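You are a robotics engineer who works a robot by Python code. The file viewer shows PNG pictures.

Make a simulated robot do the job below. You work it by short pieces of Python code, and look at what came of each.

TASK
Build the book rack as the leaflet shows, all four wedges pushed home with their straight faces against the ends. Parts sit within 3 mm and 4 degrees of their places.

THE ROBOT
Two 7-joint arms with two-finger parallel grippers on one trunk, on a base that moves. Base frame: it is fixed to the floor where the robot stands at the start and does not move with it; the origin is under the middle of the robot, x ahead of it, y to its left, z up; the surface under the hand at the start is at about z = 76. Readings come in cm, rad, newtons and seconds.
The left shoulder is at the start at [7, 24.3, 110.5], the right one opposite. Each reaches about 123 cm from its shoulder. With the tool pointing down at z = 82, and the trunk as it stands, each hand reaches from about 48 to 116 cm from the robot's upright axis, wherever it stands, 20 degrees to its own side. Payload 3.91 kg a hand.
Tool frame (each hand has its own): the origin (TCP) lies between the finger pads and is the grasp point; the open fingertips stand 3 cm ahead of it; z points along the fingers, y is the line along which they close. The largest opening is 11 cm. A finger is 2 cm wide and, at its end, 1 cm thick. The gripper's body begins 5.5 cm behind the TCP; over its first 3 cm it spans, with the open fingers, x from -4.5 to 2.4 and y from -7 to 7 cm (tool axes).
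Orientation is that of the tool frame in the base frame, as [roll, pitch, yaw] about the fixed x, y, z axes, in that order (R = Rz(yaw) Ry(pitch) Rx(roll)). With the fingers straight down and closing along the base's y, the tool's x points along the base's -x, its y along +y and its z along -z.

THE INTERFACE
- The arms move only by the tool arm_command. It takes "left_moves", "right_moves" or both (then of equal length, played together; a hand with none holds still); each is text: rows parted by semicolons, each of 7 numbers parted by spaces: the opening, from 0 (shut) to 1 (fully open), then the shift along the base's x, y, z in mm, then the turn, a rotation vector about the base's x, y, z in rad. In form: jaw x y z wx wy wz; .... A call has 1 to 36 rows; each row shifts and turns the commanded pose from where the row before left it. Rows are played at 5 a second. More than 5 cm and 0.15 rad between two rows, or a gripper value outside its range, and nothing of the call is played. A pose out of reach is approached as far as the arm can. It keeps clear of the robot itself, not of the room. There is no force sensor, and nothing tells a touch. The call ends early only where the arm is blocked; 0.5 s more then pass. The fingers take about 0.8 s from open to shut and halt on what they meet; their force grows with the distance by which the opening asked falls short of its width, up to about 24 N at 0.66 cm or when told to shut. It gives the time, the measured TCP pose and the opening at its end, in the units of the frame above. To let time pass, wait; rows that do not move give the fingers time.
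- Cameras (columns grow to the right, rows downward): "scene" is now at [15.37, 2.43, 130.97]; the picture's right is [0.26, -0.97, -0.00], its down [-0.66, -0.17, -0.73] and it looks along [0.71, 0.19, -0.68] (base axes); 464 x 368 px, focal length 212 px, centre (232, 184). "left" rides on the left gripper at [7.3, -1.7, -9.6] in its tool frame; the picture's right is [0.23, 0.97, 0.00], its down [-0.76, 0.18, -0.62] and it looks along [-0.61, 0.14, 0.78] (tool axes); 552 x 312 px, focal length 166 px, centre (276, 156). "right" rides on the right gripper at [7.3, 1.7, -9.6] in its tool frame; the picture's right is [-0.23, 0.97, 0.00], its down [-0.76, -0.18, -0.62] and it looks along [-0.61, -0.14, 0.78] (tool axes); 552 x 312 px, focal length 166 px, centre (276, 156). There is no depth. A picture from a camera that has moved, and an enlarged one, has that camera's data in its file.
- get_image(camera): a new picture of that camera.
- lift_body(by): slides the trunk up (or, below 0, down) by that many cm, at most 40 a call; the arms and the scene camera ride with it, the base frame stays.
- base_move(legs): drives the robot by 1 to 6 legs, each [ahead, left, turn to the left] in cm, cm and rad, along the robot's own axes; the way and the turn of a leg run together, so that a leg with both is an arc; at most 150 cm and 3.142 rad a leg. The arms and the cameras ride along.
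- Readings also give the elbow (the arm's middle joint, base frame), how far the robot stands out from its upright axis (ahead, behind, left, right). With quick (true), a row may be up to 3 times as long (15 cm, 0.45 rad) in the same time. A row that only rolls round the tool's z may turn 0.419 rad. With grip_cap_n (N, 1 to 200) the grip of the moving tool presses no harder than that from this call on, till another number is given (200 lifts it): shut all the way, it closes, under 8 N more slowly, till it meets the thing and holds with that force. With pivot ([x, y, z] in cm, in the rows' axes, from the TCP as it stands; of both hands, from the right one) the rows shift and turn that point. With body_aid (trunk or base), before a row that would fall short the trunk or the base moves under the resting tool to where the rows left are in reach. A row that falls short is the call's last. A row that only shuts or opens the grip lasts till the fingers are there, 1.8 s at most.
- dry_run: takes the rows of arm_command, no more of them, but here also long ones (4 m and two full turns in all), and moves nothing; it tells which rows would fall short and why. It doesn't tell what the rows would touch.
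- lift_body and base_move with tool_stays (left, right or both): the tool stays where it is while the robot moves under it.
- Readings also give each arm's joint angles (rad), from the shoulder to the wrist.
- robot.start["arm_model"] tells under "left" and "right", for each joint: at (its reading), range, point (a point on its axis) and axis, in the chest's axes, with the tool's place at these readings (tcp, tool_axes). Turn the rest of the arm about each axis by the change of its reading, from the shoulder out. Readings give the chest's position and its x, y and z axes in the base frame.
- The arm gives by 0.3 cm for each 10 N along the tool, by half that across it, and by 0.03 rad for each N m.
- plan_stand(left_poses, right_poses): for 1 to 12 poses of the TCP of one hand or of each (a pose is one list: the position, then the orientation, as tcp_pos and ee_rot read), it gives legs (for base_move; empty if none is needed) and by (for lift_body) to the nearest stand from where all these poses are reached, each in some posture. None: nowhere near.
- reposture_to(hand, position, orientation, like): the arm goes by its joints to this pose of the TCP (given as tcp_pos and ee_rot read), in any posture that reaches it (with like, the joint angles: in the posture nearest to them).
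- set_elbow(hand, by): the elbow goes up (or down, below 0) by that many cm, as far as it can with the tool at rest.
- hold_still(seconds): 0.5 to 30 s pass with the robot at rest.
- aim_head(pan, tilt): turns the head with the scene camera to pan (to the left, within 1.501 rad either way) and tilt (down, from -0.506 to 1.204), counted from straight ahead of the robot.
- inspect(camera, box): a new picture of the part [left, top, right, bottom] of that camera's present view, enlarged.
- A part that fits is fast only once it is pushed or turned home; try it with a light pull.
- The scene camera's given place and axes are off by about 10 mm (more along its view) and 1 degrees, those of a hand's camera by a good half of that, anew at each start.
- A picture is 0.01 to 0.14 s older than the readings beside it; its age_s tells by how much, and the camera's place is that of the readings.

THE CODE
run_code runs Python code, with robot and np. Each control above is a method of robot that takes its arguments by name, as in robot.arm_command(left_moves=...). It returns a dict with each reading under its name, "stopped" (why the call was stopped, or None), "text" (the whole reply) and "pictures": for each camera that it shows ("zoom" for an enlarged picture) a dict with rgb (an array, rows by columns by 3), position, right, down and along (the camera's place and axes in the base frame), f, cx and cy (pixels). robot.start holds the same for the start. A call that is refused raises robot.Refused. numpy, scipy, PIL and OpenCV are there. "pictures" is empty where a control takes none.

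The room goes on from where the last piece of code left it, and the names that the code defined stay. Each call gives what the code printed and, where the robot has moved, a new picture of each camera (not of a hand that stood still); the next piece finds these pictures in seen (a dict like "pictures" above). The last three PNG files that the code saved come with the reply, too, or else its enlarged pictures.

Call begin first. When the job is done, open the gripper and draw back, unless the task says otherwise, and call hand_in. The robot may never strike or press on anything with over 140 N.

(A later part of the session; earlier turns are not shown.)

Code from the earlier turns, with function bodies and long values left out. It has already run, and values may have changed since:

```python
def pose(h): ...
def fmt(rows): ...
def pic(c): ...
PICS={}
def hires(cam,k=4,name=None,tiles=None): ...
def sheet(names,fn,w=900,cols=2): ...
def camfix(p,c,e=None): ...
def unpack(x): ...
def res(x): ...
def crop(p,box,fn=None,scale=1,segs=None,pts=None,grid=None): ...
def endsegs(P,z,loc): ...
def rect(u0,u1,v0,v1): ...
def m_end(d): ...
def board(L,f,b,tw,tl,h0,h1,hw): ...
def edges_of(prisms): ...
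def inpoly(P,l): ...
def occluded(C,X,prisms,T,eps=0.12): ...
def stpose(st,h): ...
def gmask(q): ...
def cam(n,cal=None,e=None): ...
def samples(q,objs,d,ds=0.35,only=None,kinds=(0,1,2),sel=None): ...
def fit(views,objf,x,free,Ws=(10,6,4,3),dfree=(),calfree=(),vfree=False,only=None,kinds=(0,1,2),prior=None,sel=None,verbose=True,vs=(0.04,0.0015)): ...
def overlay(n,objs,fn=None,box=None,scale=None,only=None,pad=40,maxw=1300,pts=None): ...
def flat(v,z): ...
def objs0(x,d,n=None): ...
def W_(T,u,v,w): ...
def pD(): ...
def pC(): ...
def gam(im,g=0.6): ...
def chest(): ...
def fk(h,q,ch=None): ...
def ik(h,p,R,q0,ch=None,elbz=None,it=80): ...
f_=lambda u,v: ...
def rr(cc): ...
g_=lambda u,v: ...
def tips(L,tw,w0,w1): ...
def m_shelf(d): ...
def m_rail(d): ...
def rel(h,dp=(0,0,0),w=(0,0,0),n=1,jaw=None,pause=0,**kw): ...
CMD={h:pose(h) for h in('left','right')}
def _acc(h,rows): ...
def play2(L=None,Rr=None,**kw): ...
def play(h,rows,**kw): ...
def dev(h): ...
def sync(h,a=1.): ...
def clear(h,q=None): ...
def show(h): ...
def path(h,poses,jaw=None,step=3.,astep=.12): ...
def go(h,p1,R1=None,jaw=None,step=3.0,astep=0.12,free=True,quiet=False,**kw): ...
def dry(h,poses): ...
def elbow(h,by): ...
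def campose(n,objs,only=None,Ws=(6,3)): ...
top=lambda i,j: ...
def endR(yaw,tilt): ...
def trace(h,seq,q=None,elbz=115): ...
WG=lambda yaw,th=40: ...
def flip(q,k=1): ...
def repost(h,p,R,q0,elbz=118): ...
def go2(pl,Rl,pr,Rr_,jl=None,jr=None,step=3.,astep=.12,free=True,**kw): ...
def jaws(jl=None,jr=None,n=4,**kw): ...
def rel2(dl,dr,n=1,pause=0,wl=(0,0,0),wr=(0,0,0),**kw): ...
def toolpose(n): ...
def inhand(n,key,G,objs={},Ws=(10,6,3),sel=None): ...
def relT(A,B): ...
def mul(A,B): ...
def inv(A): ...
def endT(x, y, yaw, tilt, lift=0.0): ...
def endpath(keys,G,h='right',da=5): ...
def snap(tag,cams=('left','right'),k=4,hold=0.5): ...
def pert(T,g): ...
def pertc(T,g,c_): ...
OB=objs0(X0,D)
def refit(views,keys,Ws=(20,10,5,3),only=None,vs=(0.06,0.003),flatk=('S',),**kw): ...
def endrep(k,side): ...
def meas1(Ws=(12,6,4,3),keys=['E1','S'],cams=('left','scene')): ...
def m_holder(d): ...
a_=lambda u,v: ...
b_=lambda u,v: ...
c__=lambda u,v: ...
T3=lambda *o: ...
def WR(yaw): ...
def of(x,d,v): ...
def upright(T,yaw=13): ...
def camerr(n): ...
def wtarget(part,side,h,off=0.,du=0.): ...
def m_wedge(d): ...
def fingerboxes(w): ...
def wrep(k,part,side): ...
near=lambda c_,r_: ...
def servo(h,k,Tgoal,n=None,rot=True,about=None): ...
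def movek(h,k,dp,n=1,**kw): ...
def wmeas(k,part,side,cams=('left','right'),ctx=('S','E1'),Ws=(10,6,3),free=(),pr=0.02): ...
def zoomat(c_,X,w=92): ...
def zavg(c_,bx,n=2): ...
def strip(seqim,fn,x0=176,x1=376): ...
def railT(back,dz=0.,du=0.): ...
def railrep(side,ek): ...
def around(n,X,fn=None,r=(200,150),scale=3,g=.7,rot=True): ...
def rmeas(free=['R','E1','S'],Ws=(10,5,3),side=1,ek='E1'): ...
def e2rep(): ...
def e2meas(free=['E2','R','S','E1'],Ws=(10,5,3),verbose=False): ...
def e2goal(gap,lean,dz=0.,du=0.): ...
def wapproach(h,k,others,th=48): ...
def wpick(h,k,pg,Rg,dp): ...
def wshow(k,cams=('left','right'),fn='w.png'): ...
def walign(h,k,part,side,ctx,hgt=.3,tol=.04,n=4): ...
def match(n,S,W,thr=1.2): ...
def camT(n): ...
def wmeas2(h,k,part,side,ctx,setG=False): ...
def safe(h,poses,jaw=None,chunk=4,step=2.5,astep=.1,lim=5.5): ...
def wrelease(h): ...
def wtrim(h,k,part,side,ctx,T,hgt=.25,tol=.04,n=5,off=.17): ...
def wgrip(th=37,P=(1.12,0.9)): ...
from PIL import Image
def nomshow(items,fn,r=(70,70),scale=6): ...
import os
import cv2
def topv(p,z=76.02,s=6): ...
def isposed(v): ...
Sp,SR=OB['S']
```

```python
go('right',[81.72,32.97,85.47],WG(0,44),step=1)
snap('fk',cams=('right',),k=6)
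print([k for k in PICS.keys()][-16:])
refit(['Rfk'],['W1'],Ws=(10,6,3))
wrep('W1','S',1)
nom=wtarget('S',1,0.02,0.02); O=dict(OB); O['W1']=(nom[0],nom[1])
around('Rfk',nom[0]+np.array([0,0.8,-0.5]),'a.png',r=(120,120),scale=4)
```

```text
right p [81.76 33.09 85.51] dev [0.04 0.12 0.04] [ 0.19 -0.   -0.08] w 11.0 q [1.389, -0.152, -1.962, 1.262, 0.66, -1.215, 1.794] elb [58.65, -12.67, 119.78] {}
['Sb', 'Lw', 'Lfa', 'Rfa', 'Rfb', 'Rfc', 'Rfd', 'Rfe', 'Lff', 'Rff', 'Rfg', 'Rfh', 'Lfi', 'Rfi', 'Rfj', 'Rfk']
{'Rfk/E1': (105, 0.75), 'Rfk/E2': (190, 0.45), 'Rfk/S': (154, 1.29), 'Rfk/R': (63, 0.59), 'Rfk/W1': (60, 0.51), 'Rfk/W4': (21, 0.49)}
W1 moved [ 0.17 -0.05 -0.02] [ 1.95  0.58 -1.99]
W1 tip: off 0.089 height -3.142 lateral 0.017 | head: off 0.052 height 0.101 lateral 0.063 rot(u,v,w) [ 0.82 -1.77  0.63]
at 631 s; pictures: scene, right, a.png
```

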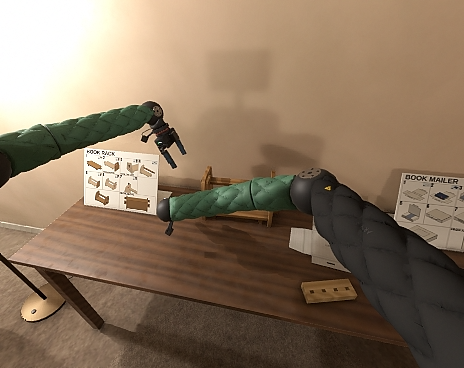

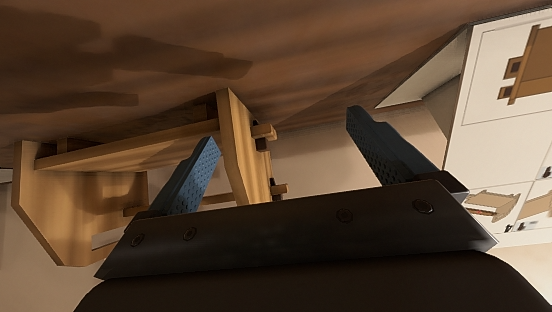

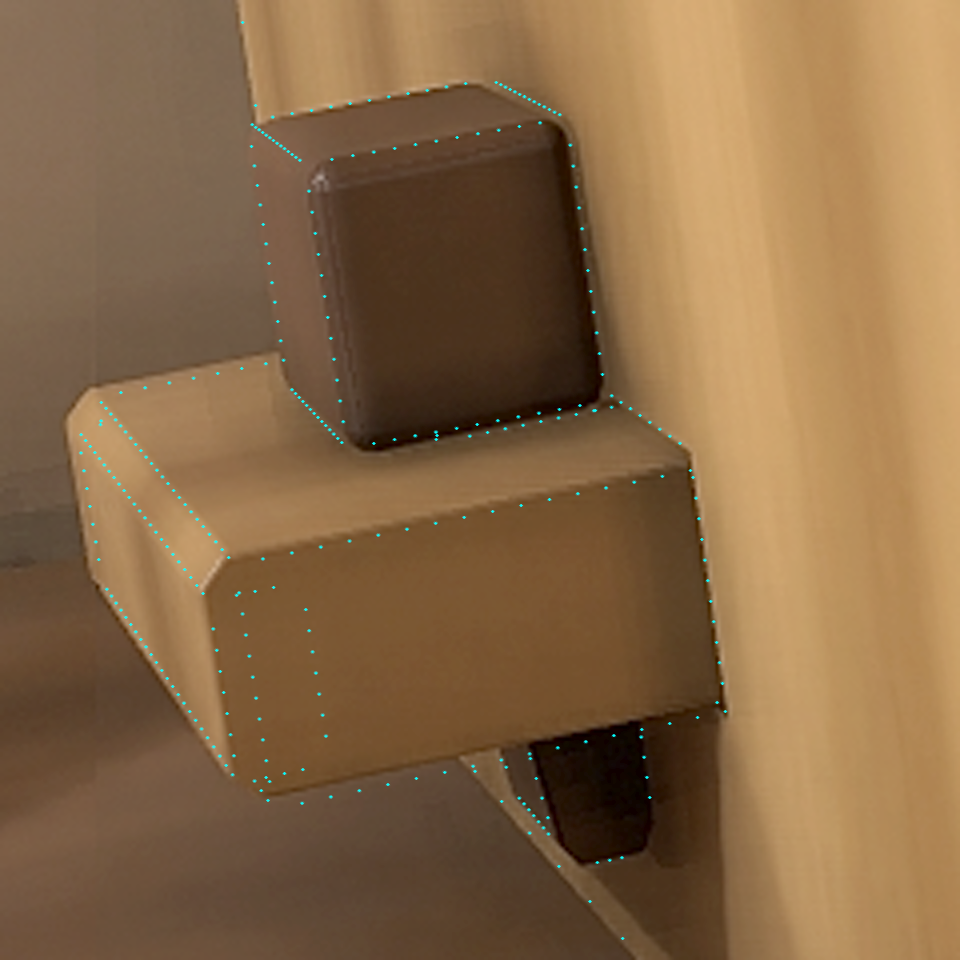

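```python
pa=PICS['Rw']; pb=PICS['Rfk']
print(pa['rgb'].shape,pb['rgb'].shape,pa['f'],pb['f'])
A=pa['rgb']; Bm=cv2.resize(pb['rgb'],(A.shape[1],A.shape[0]),interpolation=cv2.INTER_AREA)
s=A.shape[1]/552
def cut(I,c,r=22): 
    return cv2.resize(I[int((c[1]-r)*s):int((c[1]+r)*s),int((c[0]-r)*s):int((c[0]+r)*s)],(880,880),interpolation=cv2.INTER_CUBIC)[::-1,::-1].copy()
a=cut(A,(264,136)); b=cut(Bm,(263,136))
Image.fromarray(np.hstack([gam(a,0.7) if False else a,b])).save('a.png')
ea=cv2.Canny(cv2.GaussianBlur(a,(0,0),3),6,14); eb=cv2.Canny(cv2.GaussianBlur(b,(0,0),3),6,14)
o=np.zeros_like(a); o[...,0]=ea; o[...,1]=eb; Image.fromarray(o).save('b.png')
```

```text
(1248, 2208, 3) (1872, 3312, 3) 664.8 997.1
at 631 s; pictures: a.png, b.png
```

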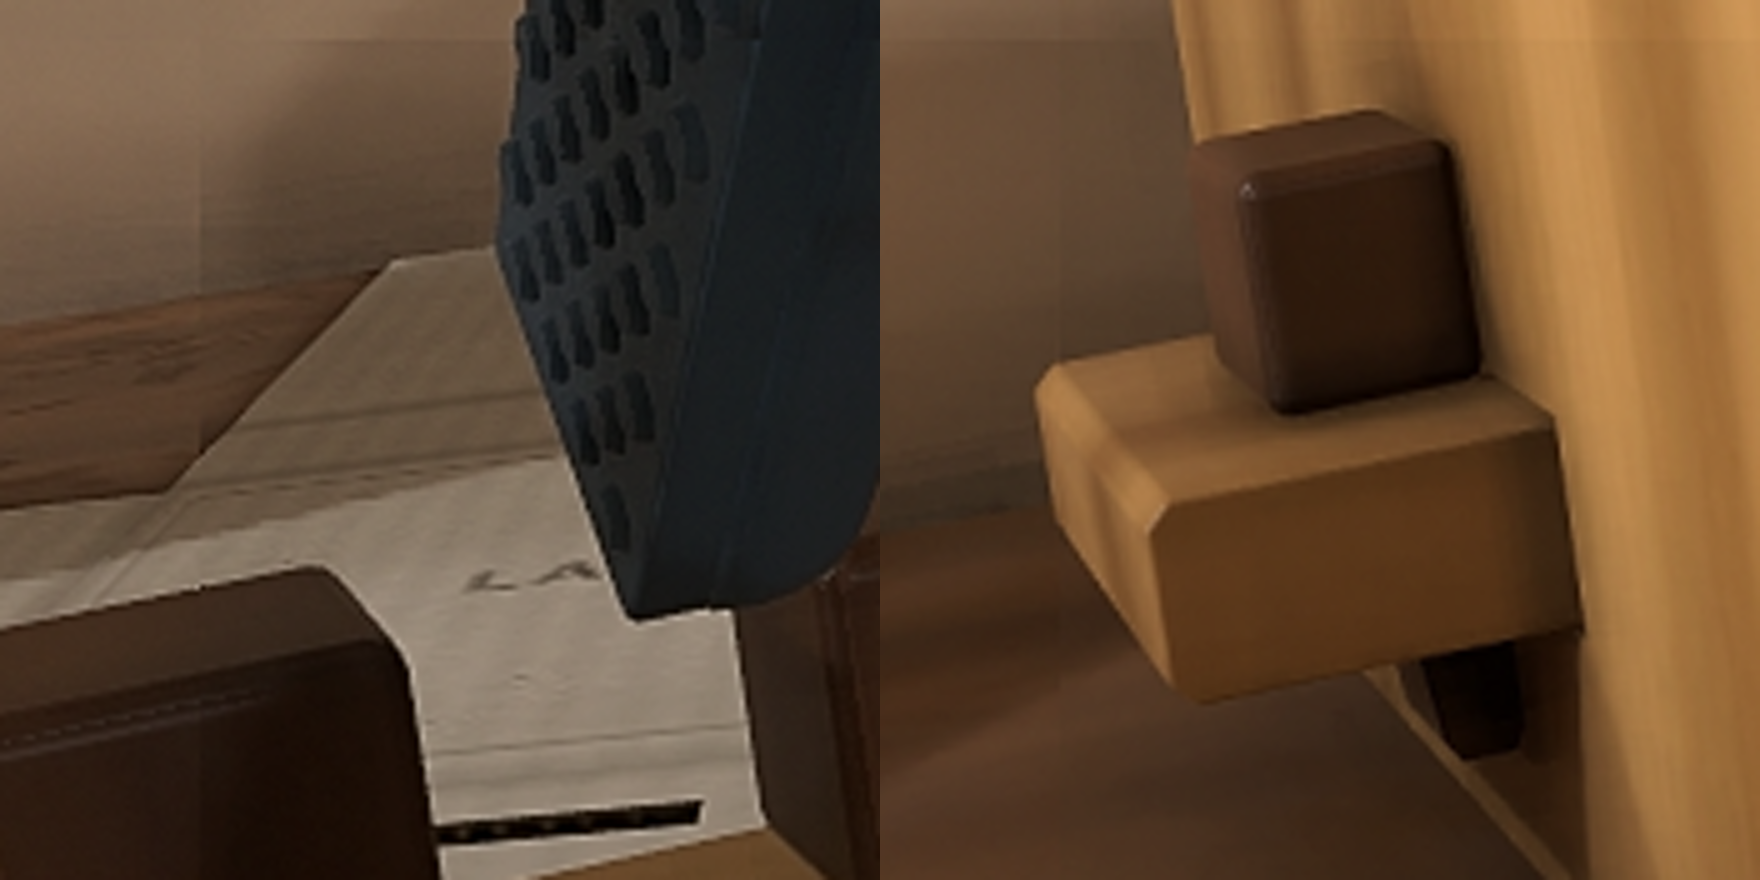

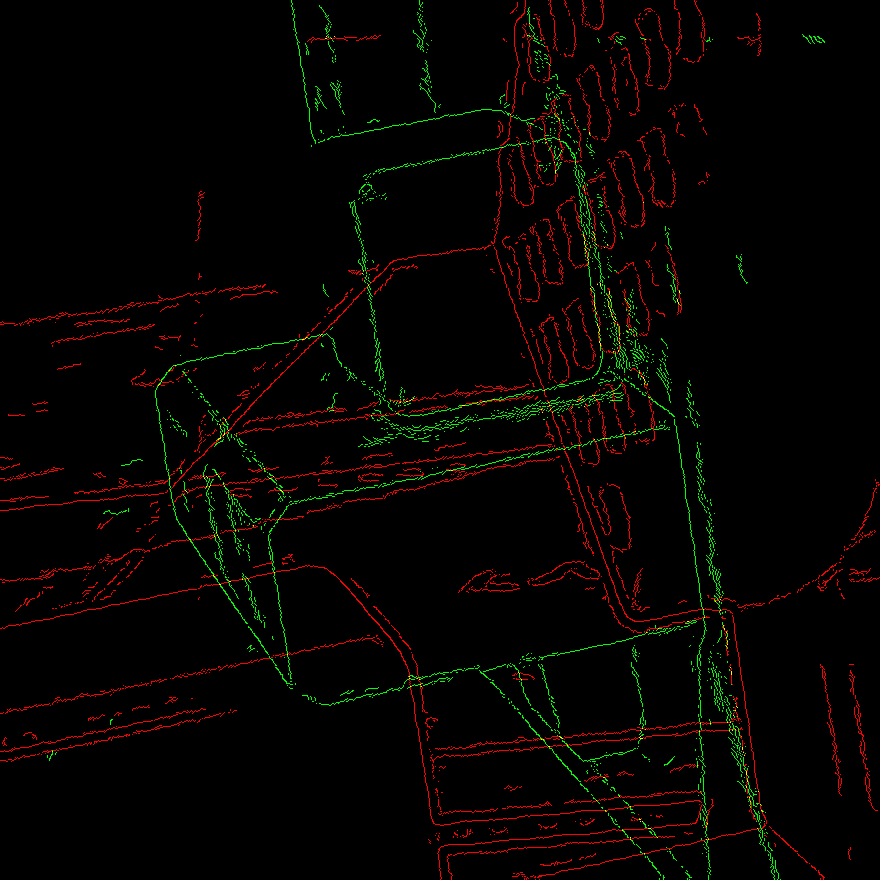

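```python
tgt=np.array(pb['position'])-np.array([6.2,0,0])
c=sorted([(np.linalg.norm(np.array(v['position'])-tgt),k) for k,v in PICS.items() if isinstance(v,dict) and 'position' in v])[:4]; print(c)
pa=PICS[c[0][1]]
A=cv2.resize(pa['rgb'],(2208,1248),interpolation=cv2.INTER_AREA); Bm=cv2.resize(pb['rgb'],(2208,1248),interpolation=cv2.INTER_AREA); s=4
a=cut(A,(264,136)); b=cut(Bm,(263,136))
# align on the tenon only
ga=cv2.cvtColor(a,cv2.COLOR_RGB2GRAY).astype(np.float32); gb=cv2.cvtColor(b,cv2.COLOR_RGB2GRAY).astype(np.float32)
def gm(g):
    g=cv2.GaussianBlur(np.log(g+8),(0,0),3); return np.hypot(cv2.Sobel(g,cv2.CV_32F,1,0),cv2.Sobel(g,cv2.CV_32F,0,1))
Ga,Gb=gm(ga),gm(gb)
def shift(box):
    l,t,r_,b_=box; m=cv2.matchTemplate(Ga[t-50:b_+50,l-50:r_+50],Gb[t:b_,l:r_],cv2.TM_CCOEFF_NORMED); _,v,_,p=cv2.minMaxLoc(m); return p[0]-50,p[1]-50,round(v,2)
print('tenon',shift((140,440,480,720)),'head',shift((330,100,620,430)),'tip',shift((520,680,660,780)),' (about 115 px per cm)')
Image.fromarray(np.hstack([a,b])).save('a.png')
if os.path.exists('b.png'): os.remove('b.png')
```

```text
[(np.float64(0.24186773244895154), 'Rb'), (np.float64(4.080355376679832), 'Rp1'), (np.float64(4.080526926758358), 'Rp0'), (np.float64(5.4859912504487225), 'Rfj')]
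tenon (0, -11, 0.7) head (-4, -6, 0.9) tip (-3, -12, 0.74)  (about 115 px per cm)
at 631 s; pictures: a.png
```

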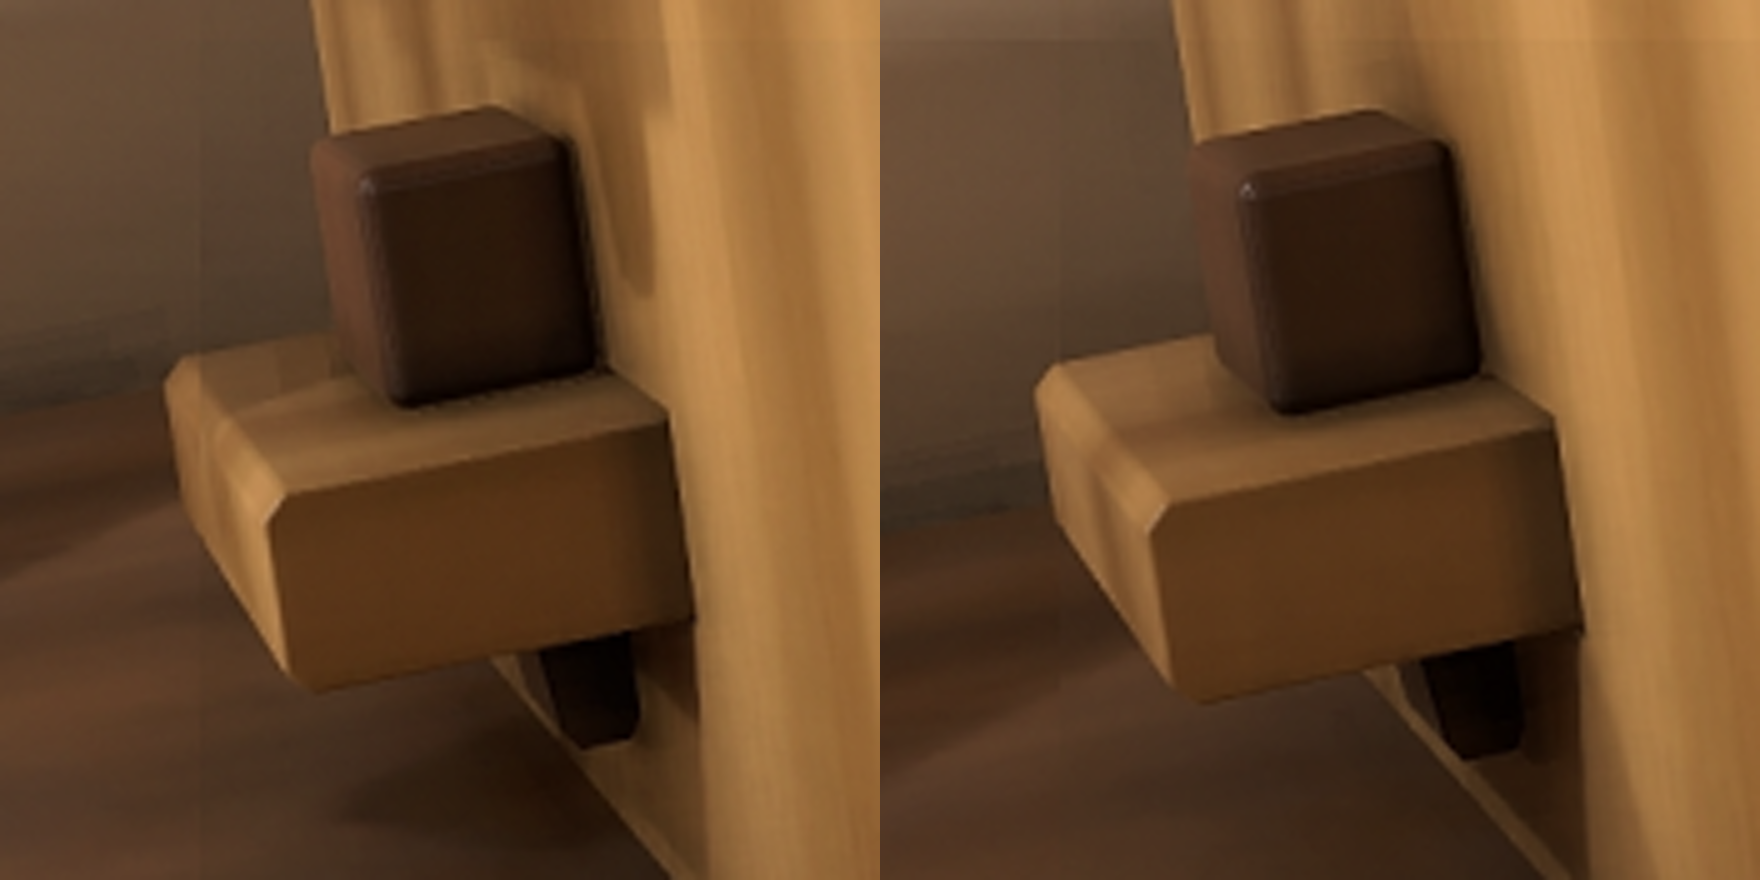

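```python
safe('right',[([76,30,97],WG(0,42)),([70,5,103],WG(0,35)),([62,-22,112],WG(0,15))],jaw=1.0)
go('left',[68,42,113],WG(-60,10),jaw=1.0)
r=robot.hold_still(seconds=3)
r=robot.inspect(camera='scene',box=[182,150,298,240])
im=Image.fromarray(r['pictures']['zoom']['rgb']); im=im.resize((im.width*2,im.height*2),Image.LANCZOS); im.save('b.png')
```

```text
right p [ 62.1  -21.92 112.07] dev [0.1  0.08 0.07] [ 0.2  -0.07  0.02] w 11.0 q [1.803, 1.018, -1.829, 2.313, 1.354, -1.367, 1.321] elb [37.8, -68.42, 137.3] {}
least book clearance 28.9
left p [ 68.1   41.95 113.1 ] dev [ 0.1  -0.05  0.1 ] [ 0.08 -0.19 -0.1 ] w 10.99 q [1.602, 1.286, -1.588, 2.016, 1.63, -1.407, -0.326] elb [25.65, 75.14, 131.99] {}
at 646 s; pictures: scene, right, left, b.png
```

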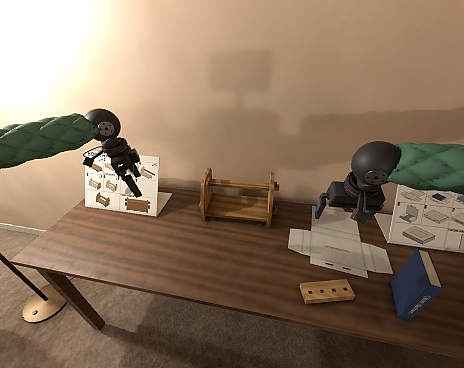

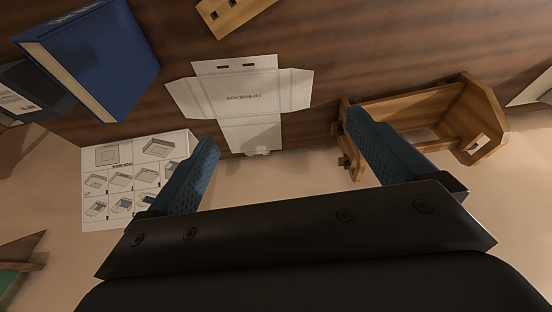

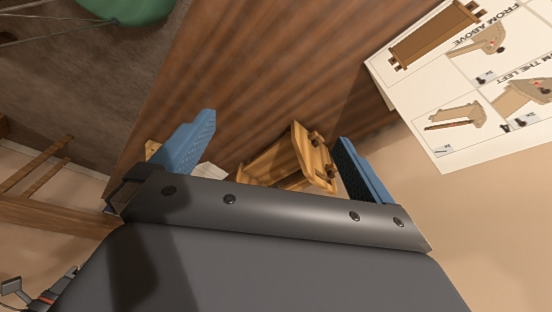

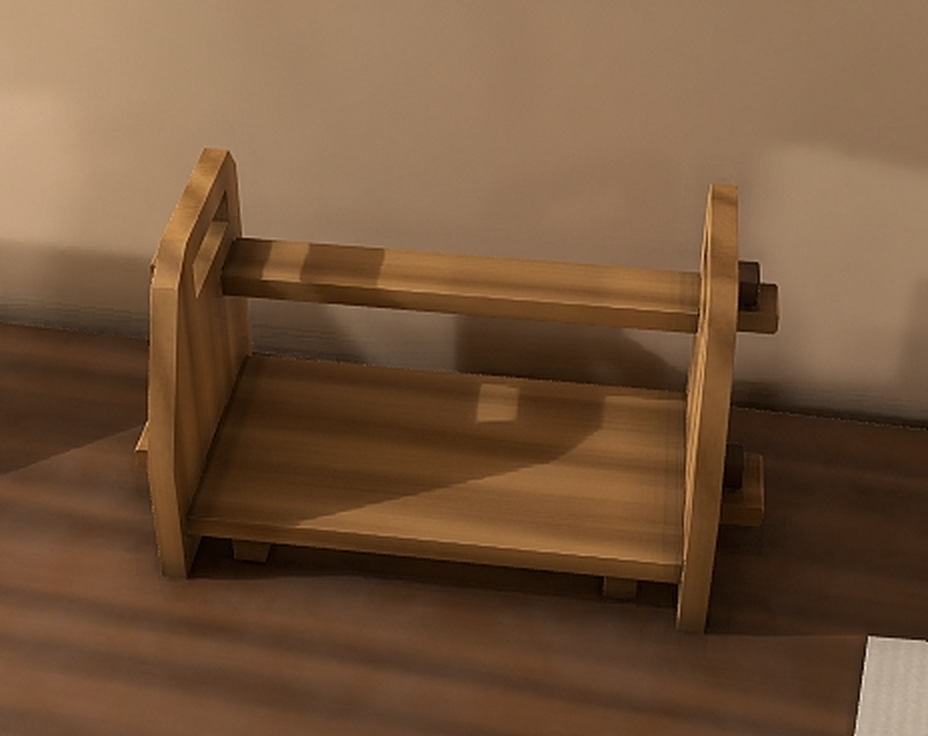

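Request:
hand_in()

```text
Handed in.
```

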